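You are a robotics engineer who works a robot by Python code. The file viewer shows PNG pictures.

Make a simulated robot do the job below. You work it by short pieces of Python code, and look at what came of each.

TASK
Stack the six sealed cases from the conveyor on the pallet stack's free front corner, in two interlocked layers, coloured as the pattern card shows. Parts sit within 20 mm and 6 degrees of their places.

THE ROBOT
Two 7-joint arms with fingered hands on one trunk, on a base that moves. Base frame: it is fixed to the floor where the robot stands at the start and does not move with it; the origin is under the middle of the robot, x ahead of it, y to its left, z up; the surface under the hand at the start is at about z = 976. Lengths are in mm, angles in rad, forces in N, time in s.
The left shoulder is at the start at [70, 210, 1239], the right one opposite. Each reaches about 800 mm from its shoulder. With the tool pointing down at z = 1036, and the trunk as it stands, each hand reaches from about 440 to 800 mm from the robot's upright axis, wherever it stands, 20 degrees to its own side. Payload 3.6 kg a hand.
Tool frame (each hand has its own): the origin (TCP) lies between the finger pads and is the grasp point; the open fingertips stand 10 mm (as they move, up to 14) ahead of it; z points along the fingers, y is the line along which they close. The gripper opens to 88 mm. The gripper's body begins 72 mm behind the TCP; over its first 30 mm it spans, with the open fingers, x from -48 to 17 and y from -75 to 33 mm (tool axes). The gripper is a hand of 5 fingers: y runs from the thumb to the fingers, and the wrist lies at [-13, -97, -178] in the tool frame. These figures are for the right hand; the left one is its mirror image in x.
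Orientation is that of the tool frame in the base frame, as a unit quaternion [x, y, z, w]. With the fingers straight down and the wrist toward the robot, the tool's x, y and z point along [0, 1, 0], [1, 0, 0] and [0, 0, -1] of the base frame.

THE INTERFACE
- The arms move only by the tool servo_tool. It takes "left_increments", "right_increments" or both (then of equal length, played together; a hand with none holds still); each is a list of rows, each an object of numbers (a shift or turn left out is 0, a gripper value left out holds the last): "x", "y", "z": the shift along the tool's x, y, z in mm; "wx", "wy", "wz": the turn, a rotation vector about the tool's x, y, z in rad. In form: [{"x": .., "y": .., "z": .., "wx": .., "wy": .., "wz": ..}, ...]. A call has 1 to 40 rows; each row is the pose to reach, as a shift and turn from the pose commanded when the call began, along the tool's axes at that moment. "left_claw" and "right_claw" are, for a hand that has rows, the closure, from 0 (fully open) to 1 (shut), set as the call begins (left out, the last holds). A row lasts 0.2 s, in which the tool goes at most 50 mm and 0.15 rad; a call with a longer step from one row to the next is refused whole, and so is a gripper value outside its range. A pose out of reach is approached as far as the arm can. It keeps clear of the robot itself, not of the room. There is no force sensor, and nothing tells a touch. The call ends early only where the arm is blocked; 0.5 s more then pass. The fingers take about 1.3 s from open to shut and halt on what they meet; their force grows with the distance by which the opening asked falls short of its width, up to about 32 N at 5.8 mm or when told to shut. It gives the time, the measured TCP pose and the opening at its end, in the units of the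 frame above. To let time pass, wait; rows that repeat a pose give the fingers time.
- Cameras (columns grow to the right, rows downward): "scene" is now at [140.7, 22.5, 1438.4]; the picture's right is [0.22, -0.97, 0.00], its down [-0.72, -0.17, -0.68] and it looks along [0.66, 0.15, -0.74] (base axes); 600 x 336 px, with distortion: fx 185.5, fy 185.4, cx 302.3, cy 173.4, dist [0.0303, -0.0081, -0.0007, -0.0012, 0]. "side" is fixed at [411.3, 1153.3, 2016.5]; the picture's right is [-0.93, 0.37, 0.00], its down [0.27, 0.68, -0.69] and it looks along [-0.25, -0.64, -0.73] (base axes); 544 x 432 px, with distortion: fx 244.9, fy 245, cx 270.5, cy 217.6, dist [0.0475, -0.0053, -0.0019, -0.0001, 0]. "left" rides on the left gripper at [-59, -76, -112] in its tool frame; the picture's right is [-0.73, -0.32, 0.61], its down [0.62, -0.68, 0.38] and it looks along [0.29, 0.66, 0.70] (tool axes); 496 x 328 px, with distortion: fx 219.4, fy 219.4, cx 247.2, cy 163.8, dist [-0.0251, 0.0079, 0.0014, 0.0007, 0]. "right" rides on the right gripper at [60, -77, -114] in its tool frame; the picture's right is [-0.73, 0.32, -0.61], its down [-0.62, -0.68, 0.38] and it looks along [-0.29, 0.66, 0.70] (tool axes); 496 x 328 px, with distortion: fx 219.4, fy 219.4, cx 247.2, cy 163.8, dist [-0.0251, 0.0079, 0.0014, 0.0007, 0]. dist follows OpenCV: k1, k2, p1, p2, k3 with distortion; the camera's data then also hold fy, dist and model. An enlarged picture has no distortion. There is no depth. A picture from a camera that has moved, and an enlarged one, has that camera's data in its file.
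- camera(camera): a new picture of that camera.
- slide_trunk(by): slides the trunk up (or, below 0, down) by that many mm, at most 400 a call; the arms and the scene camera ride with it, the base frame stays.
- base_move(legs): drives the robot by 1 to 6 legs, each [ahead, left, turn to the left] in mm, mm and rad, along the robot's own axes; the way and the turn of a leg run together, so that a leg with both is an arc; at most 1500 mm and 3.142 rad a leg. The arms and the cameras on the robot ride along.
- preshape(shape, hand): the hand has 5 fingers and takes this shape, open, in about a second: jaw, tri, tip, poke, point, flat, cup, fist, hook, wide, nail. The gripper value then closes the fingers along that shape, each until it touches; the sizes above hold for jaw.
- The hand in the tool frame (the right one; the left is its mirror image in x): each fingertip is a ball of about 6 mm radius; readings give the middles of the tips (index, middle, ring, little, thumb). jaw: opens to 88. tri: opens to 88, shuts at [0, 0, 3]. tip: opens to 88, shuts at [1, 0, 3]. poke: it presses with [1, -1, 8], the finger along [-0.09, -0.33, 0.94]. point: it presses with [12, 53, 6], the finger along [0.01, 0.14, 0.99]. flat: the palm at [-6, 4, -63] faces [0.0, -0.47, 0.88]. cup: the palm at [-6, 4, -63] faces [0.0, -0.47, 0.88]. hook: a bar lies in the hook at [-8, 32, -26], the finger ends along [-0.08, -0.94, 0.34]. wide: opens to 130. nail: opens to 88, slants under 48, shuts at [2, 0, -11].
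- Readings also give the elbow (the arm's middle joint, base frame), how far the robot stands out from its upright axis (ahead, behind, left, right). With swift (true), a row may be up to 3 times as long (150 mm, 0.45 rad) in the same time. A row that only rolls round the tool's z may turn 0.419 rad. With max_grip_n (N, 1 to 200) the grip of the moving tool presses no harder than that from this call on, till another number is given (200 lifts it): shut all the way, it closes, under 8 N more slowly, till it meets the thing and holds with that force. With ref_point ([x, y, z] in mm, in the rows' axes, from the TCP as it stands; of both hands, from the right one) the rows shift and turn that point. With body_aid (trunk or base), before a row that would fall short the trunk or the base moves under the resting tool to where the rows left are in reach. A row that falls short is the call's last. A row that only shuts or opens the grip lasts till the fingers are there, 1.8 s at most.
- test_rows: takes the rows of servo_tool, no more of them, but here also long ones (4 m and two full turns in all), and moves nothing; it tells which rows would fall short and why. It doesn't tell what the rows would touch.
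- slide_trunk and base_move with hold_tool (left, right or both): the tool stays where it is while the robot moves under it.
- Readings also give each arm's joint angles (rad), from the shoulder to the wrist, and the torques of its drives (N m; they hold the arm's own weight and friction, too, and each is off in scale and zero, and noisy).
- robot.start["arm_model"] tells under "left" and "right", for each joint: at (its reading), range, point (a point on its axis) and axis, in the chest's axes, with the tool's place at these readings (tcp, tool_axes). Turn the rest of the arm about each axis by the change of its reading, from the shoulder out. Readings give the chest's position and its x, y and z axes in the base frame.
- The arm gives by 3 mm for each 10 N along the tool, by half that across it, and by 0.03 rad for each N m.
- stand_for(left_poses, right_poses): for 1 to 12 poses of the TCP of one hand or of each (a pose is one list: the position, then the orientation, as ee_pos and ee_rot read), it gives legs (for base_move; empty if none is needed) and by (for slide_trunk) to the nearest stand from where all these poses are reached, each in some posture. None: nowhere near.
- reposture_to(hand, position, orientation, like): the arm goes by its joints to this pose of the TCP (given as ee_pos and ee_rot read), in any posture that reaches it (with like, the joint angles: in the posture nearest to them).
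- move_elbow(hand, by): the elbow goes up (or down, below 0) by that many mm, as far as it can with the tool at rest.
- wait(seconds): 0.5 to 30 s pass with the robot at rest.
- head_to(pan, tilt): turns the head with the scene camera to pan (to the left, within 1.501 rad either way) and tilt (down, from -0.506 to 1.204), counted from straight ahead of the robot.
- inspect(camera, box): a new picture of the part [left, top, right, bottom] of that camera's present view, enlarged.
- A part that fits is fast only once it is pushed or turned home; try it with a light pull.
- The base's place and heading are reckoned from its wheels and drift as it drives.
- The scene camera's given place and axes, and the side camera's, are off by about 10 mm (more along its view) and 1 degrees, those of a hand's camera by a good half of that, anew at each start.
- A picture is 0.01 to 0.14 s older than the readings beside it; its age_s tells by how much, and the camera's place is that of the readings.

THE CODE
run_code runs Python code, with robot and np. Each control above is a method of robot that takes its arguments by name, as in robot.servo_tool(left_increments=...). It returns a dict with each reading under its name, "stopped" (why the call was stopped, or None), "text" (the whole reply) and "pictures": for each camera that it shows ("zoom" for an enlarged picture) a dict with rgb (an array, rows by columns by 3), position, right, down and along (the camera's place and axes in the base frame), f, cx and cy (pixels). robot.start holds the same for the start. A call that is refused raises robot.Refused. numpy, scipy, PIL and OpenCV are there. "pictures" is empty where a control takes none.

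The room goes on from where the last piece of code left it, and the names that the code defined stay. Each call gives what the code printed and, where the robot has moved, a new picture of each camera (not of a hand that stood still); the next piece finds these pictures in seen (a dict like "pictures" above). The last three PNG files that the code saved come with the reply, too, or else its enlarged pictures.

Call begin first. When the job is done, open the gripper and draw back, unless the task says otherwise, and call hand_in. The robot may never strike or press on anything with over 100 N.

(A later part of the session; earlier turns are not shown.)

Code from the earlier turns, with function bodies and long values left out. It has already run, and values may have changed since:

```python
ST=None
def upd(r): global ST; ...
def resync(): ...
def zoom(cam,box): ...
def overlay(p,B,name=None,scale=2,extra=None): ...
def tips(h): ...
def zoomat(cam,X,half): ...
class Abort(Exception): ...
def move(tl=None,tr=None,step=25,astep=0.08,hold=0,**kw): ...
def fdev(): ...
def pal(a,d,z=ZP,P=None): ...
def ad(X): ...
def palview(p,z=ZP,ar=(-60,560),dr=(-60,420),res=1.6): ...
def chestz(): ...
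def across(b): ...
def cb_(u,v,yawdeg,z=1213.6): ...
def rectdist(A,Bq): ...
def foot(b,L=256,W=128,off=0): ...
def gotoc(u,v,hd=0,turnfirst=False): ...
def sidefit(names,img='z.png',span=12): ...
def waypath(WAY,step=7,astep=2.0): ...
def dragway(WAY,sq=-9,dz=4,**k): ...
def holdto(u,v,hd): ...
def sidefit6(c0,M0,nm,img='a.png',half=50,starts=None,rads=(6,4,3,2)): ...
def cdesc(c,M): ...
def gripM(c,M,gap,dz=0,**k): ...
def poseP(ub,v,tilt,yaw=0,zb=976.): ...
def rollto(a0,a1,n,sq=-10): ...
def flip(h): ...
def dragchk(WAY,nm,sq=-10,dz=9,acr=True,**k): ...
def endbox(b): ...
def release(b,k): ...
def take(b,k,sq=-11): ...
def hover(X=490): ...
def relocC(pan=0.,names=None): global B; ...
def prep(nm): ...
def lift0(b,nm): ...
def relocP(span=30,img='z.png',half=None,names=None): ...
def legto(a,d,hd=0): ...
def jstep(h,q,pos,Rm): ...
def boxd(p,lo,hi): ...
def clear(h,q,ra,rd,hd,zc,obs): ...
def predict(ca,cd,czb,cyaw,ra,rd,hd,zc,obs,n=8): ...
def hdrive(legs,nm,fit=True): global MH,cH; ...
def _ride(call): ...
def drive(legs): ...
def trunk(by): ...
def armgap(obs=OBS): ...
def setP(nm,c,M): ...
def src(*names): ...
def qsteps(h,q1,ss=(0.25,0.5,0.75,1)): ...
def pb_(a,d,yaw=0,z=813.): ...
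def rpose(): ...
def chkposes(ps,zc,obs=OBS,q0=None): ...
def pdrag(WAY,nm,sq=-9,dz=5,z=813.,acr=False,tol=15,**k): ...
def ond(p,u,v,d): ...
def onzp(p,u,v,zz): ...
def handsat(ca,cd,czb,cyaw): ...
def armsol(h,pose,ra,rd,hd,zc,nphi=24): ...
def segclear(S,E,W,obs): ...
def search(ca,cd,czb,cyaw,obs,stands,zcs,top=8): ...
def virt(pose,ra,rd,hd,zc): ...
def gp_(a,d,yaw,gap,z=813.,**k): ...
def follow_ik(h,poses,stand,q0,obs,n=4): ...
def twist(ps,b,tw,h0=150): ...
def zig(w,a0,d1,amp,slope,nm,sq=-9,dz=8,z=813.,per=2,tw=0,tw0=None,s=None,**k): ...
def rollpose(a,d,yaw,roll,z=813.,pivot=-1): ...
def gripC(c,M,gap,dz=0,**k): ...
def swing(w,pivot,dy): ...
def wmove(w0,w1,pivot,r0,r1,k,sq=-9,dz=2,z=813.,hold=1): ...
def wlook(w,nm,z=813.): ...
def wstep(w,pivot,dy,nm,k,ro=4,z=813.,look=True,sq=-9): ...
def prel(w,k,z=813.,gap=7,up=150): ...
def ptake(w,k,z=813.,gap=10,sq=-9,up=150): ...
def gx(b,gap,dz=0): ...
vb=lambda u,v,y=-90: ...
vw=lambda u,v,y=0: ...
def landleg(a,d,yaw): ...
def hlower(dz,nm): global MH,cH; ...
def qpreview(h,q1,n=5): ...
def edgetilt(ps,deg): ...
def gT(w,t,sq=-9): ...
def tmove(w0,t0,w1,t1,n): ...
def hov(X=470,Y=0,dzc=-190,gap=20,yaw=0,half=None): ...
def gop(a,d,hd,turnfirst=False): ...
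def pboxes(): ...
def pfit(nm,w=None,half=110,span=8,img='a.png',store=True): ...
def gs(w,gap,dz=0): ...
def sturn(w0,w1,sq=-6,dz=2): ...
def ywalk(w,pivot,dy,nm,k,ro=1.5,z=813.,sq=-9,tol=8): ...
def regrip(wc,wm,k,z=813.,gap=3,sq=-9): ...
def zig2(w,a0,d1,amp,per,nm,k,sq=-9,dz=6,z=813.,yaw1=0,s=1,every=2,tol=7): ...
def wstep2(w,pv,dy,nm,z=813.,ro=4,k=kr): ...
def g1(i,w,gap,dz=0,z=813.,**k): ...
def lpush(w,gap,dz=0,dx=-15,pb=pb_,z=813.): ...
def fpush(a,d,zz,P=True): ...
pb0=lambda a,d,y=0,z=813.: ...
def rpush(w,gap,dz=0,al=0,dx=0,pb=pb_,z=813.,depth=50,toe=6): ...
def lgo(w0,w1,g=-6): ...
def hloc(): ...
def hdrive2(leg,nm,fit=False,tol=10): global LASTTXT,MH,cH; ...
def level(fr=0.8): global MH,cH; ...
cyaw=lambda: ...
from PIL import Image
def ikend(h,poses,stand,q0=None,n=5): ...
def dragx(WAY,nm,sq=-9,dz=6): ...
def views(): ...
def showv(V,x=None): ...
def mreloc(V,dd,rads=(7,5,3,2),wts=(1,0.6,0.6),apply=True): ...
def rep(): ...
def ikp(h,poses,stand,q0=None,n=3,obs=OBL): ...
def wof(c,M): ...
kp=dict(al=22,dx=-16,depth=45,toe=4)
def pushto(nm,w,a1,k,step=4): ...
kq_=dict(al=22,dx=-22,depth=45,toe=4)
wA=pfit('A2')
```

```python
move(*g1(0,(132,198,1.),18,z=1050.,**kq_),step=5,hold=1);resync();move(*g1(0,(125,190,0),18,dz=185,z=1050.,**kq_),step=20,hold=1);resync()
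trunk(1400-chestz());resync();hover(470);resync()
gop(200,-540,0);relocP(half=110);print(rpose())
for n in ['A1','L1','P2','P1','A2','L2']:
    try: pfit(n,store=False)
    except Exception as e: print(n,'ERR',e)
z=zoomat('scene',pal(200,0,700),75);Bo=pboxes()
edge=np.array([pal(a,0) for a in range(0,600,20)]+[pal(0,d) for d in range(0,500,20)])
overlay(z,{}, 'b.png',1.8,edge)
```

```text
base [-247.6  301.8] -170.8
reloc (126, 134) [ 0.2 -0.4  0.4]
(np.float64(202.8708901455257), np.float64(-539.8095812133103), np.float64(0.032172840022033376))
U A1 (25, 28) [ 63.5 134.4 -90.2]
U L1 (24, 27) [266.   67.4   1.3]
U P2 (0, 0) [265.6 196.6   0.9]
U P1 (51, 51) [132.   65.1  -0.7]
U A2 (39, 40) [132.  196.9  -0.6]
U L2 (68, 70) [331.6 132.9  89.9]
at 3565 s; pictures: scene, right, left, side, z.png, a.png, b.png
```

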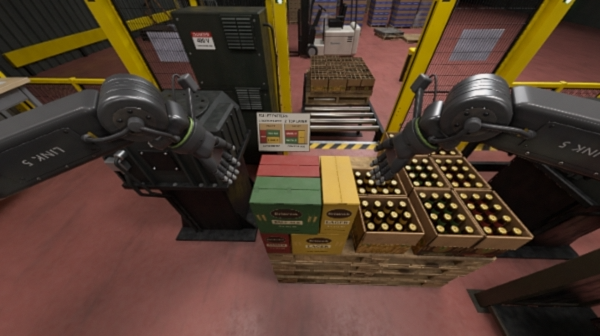

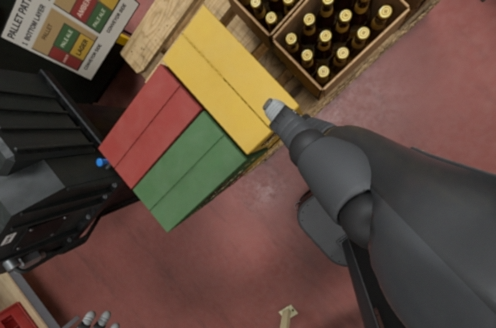

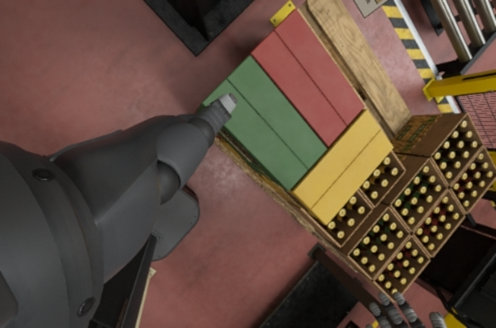

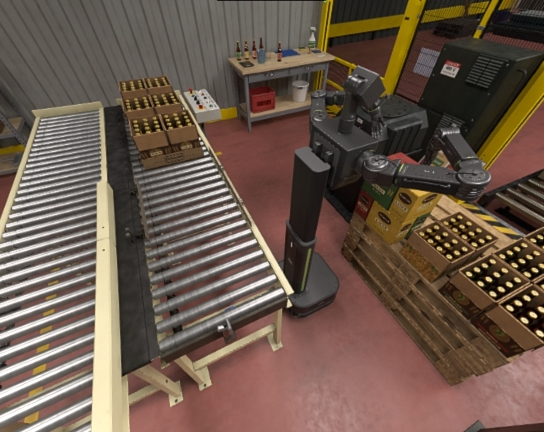

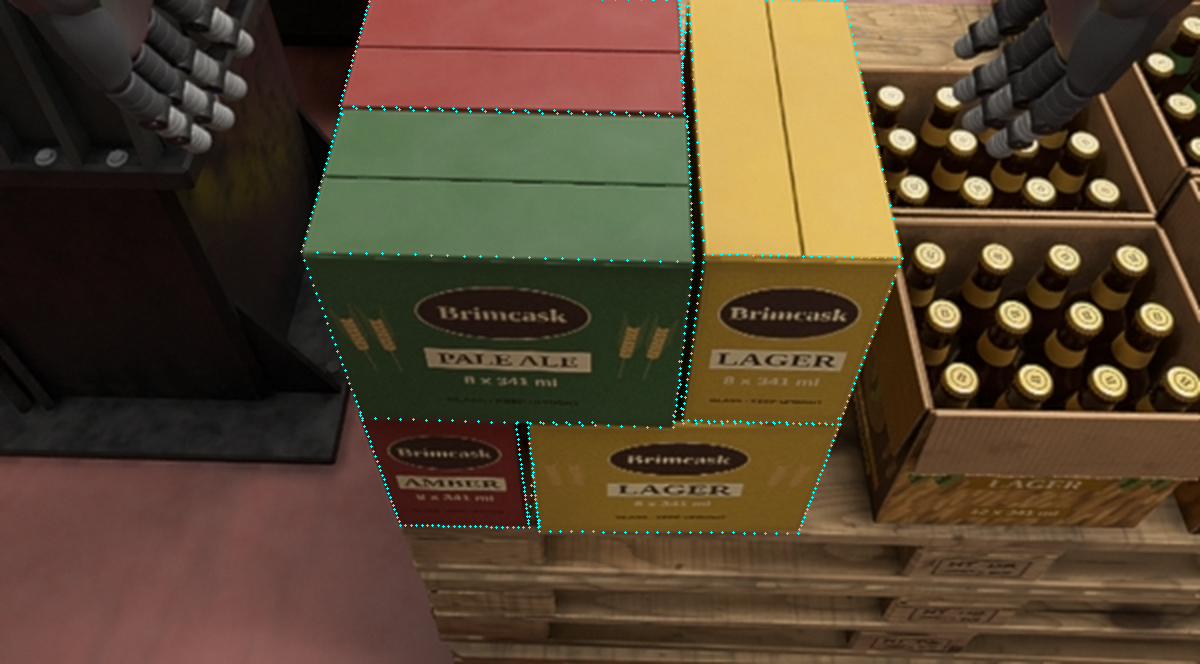

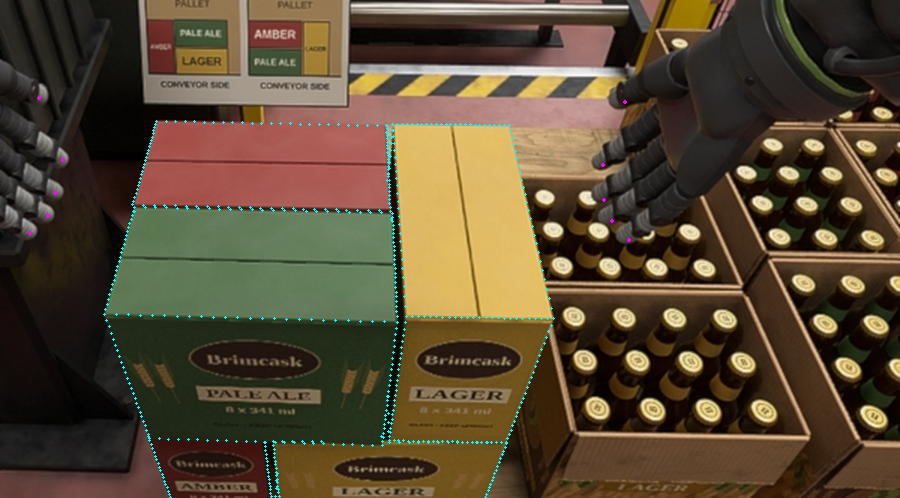

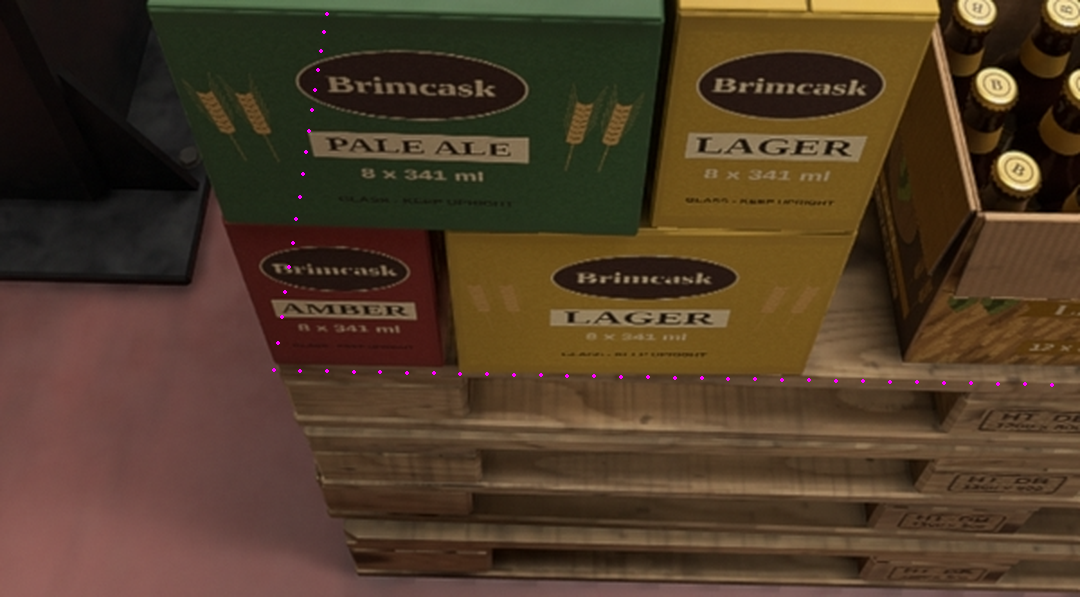

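```python
gop(-110,-470,0);relocP(half=110);print(rpose())
edge=np.array([pal(a,0) for a in range(0,600,20)]+[pal(0,d) for d in range(0,700,20)])
z=zoomat('scene',pal(20,130,600),50);overlay(z,{}, 'a.png',2,edge);Image.fromarray(z['rgb']).resize((1200,672),Image.LANCZOS).save('b.png')
palview(z,ar=(-64,192),dr=(-64,448),res=0.6).save('c.png')
```

```text
base [-262.8  -16.2] -170.23
reloc (91, 132) [ 3.  -0.   0.3]
(np.float64(-108.63373262160877), np.float64(-477.1366422976777), np.float64(0.4431089418050362))
at 3569 s; pictures: scene, right, left, side, a.png, b.png, c.png
```

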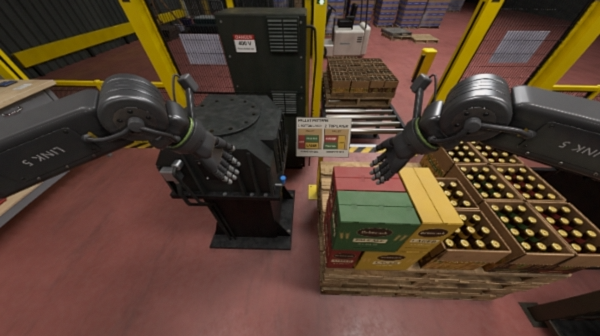

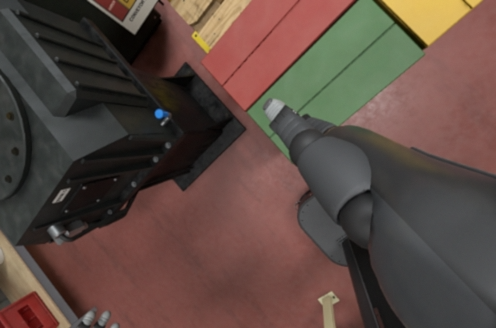

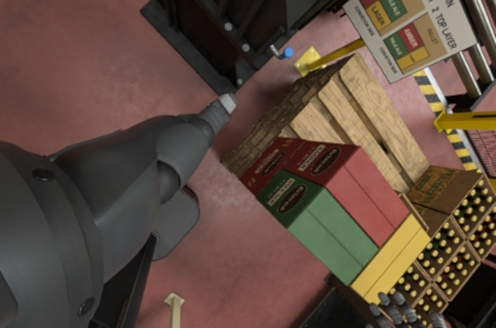

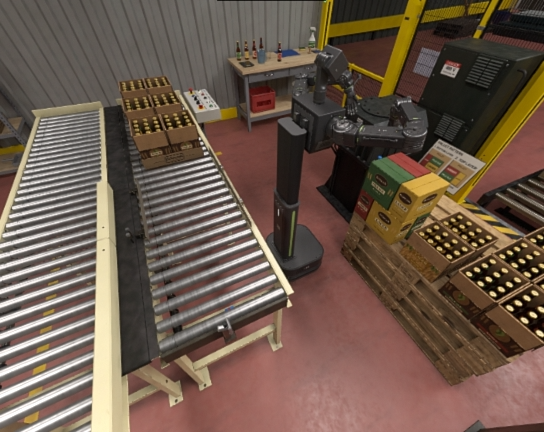

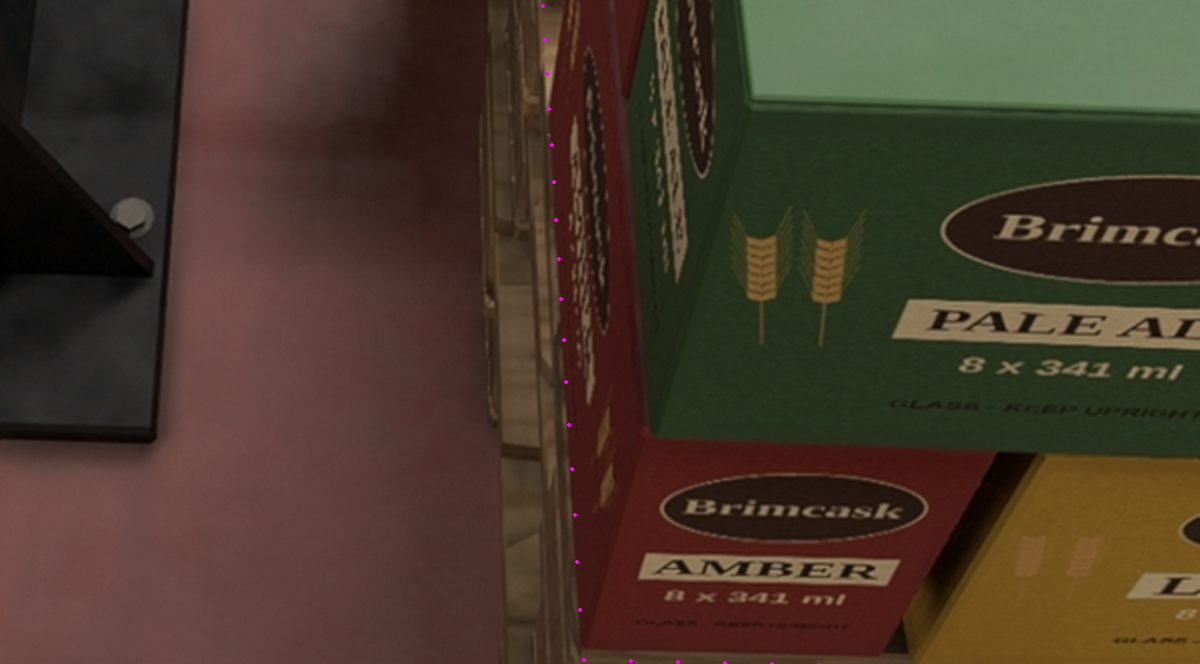

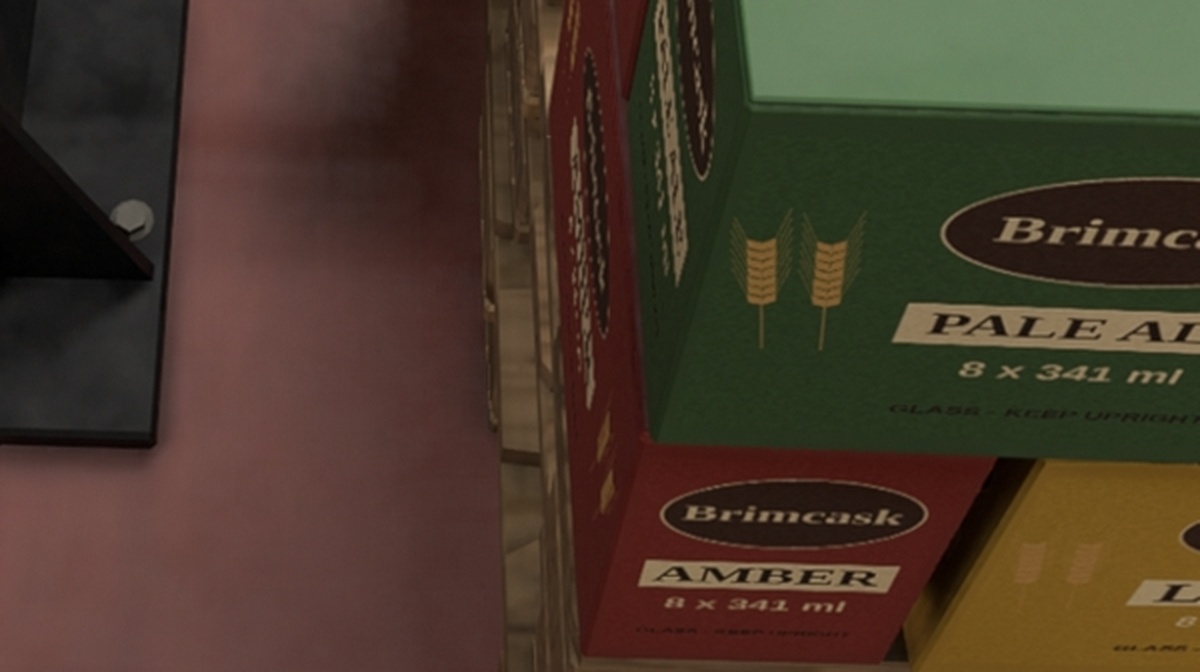

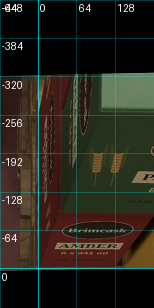

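```python
gop(-60,-560,0);upd(robot.wait(seconds=5.));resync();relocP(half=110)
for n in ['A1','L1','P1','A2','L2']: pfit(n,store=False)
print('lowest tips',tips('left')[:,2].min(),tips('right')[:,2].min(),{k:ST[k] for k in ST if 'open' in k})
z=zoom('side',[335,135,495,290]);Image.fromarray(z['rgb']).resize((int(z['rgb'].shape[1]*1.8),int(z['rgb'].shape[0]*1.8)),Image.LANCZOS).save('b.png')
z=zoom('side',[90,60,310,235]);Image.fromarray(z['rgb']).resize((int(z['rgb'].shape[1]*1.6),int(z['rgb'].shape[0]*1.6)),Image.LANCZOS).save('c.png')
```

```text
base [-192.5   42.3] -170.4
reloc (98, 129) [-0.1  0.8  0.1]
U A1 (36, 51) [ 64.4 133.9 -90.2]
U L1 (25, 28) [268.1  68.2   0.5]
U P1 (40, 53) [132.2  64.9  -1. ]
U A2 (19, 35) [125.6 186.9  -5.8]
U L2 (36, 39) [332.4 133.2  90. ]
lowest tips 1247.117772004248 1247.494774386231 {}
at 3577 s; pictures: scene, right, left, side, a.png, b.png, c.png
```

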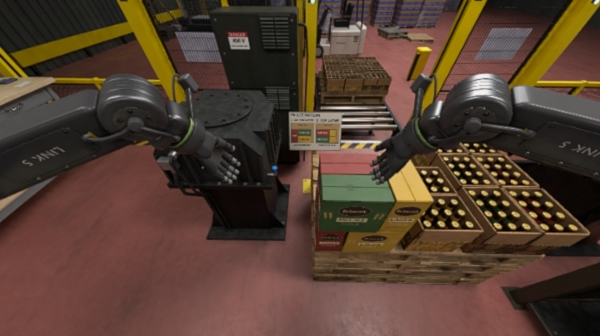

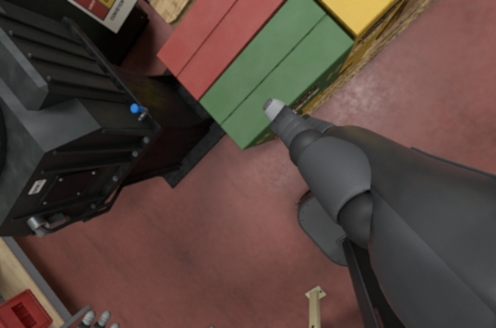

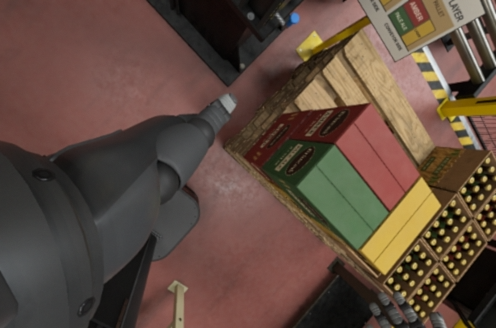

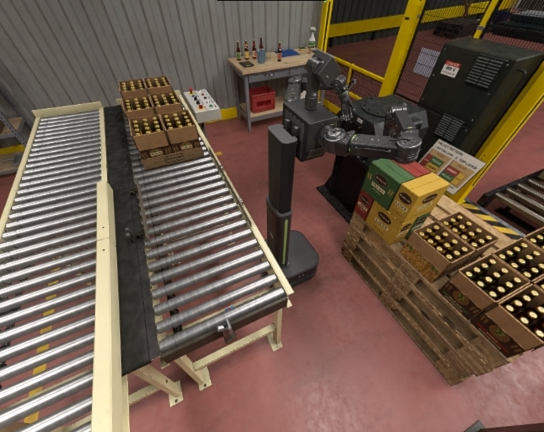

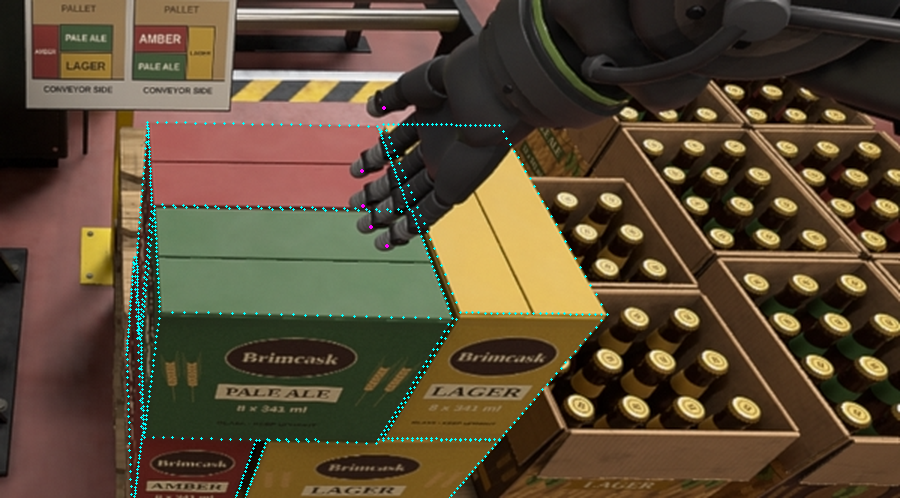

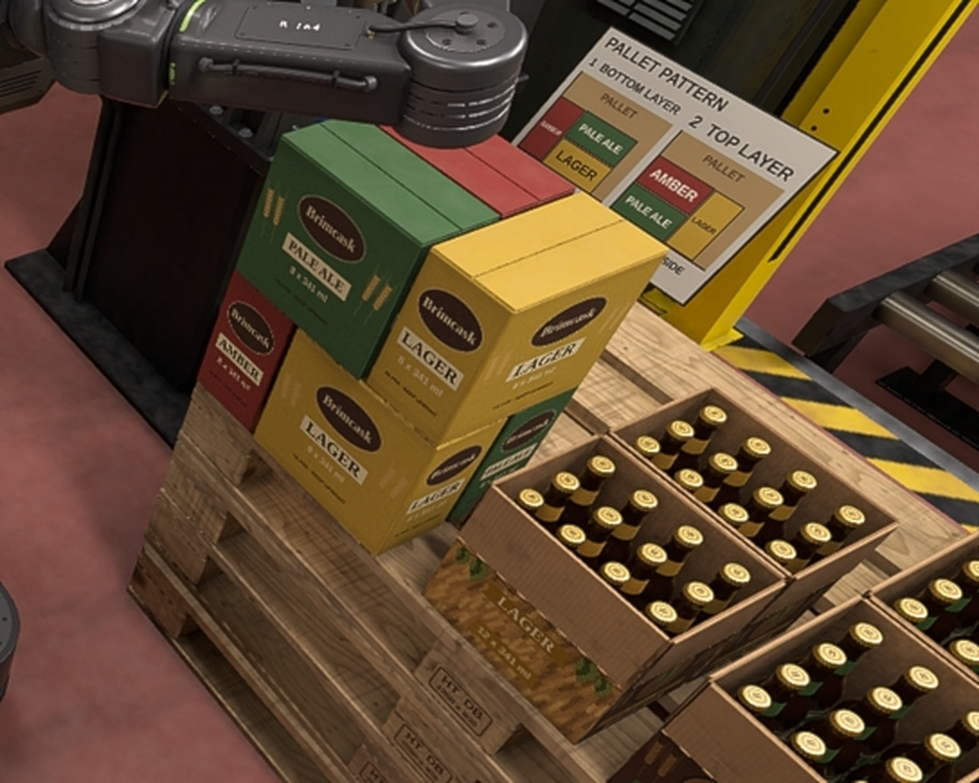

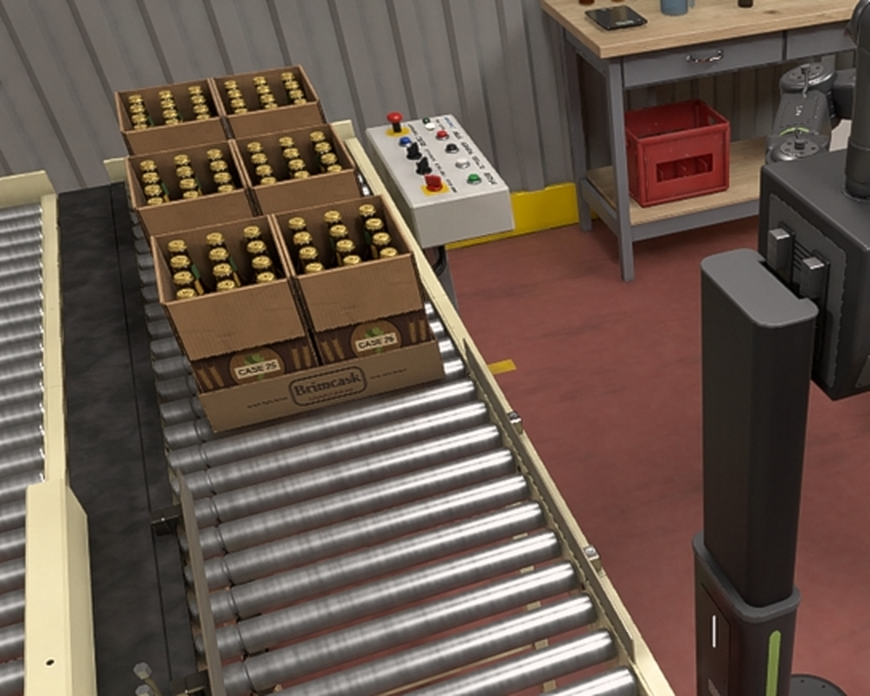

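```python
gop(190,-540,0);relocP(half=110)
for n in ['A1','L1','P1','L2','A2']: pfit(n,store=False)
gop(190,-540,90);upd(robot.wait(seconds=2.))
print(rpose(),np.array([ad(t) for t in tips('right')]).round(0).tolist(),[ (k,ST[k]) for k in ST if 'grip' in k or 'width' in k or 'claw' in k])
```

```text
base [-251.   289.5] -170.45
reloc (129, 135) [-0.1 -1.7  0.5]
U A1 (23, 28) [ 64.2 134.4 -90.6]
U L1 (26, 29) [266.5  67.9   0.8]
U P1 (53, 53) [132.   65.1  -0.8]
U L2 (69, 70) [331.8 132.9  89.9]
U A2 (37, 38) [131.9 197.2  -0.7]
base [-253.5  291.2] -81.99
(np.float64(192.3273527271589), np.float64(-536.3231563738066), np.float64(88.32304068491969)) [[-320.0, -351.0, 1263.0], [-304.0, -351.0, 1247.0], [-285.0, -351.0, 1248.0], [-259.0, -352.0, 1261.0], [-327.0, -348.0, 1308.0]] [('left_grip_width', 0.0), ('right_grip_width', 0.1)]
at 3587 s; pictures: scene, right, left, side, z.png, a.png
```

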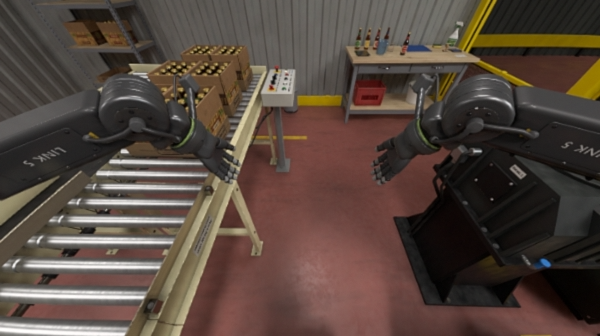

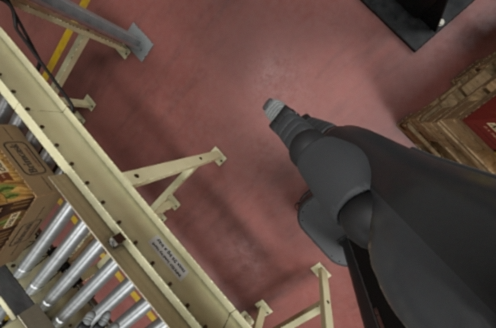

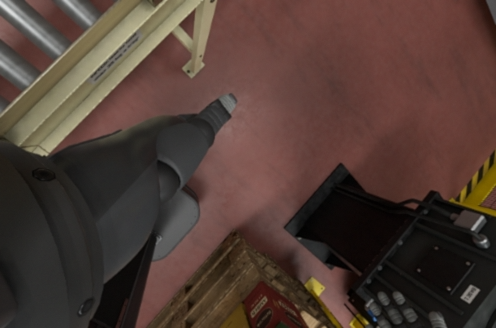

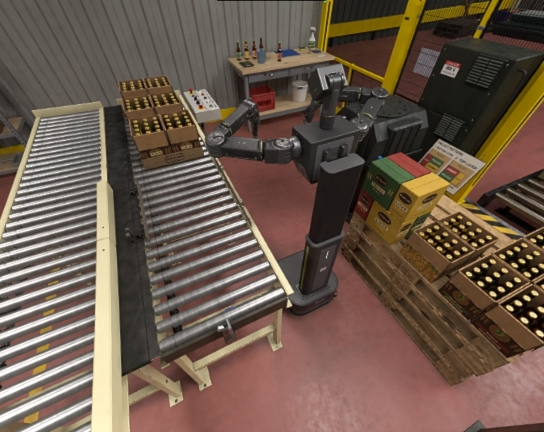

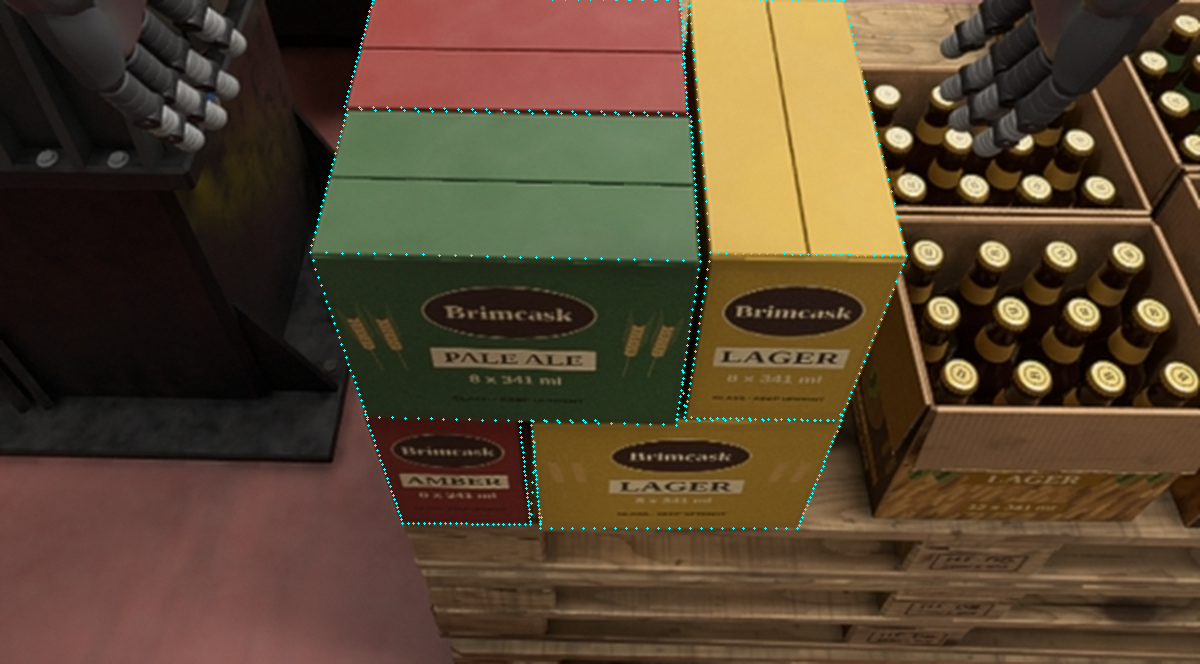

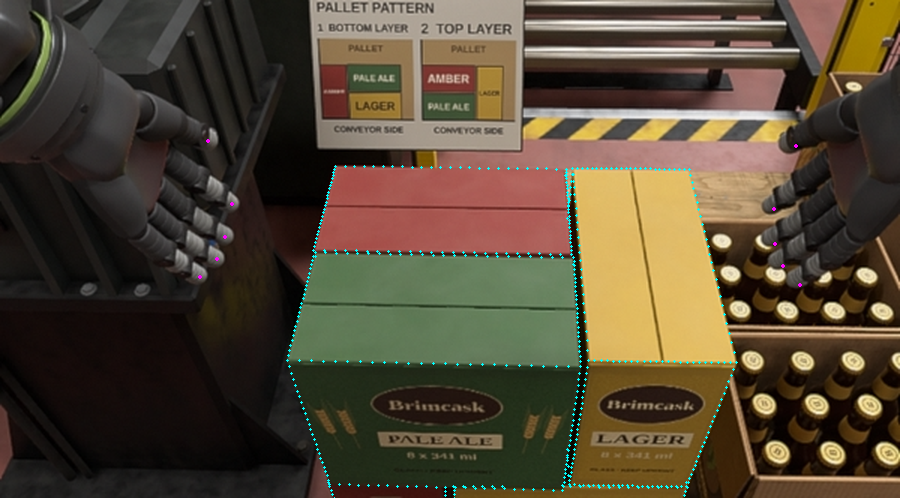

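```python
upd(robot.preshape(shape='jaw',hand='left'));upd(robot.preshape(shape='jaw',hand='right'));upd(robot.wait(seconds=1.))
print(ST['left_grip_width'],ST['right_grip_width'],ST['stopped'])
```

```text
82.0 80.9 None
at 3590 s; pictures: scene, right, left, side
```

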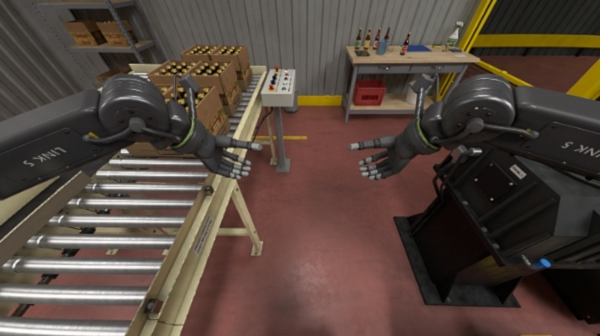

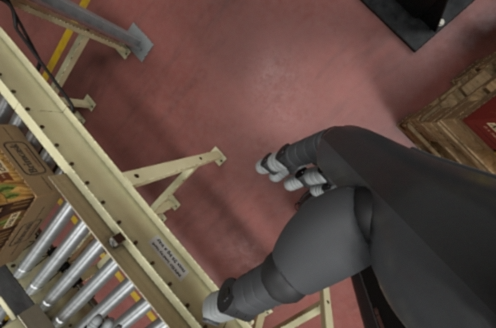

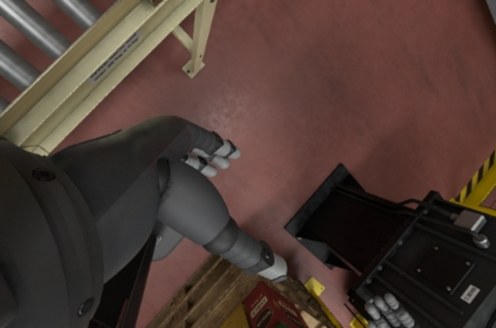

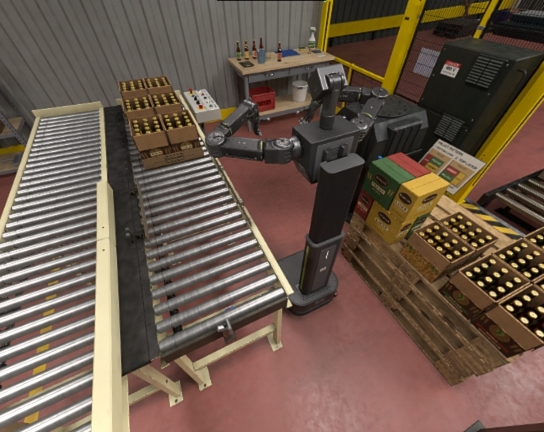

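Request:
hand_in()

```text
Handed in.
```

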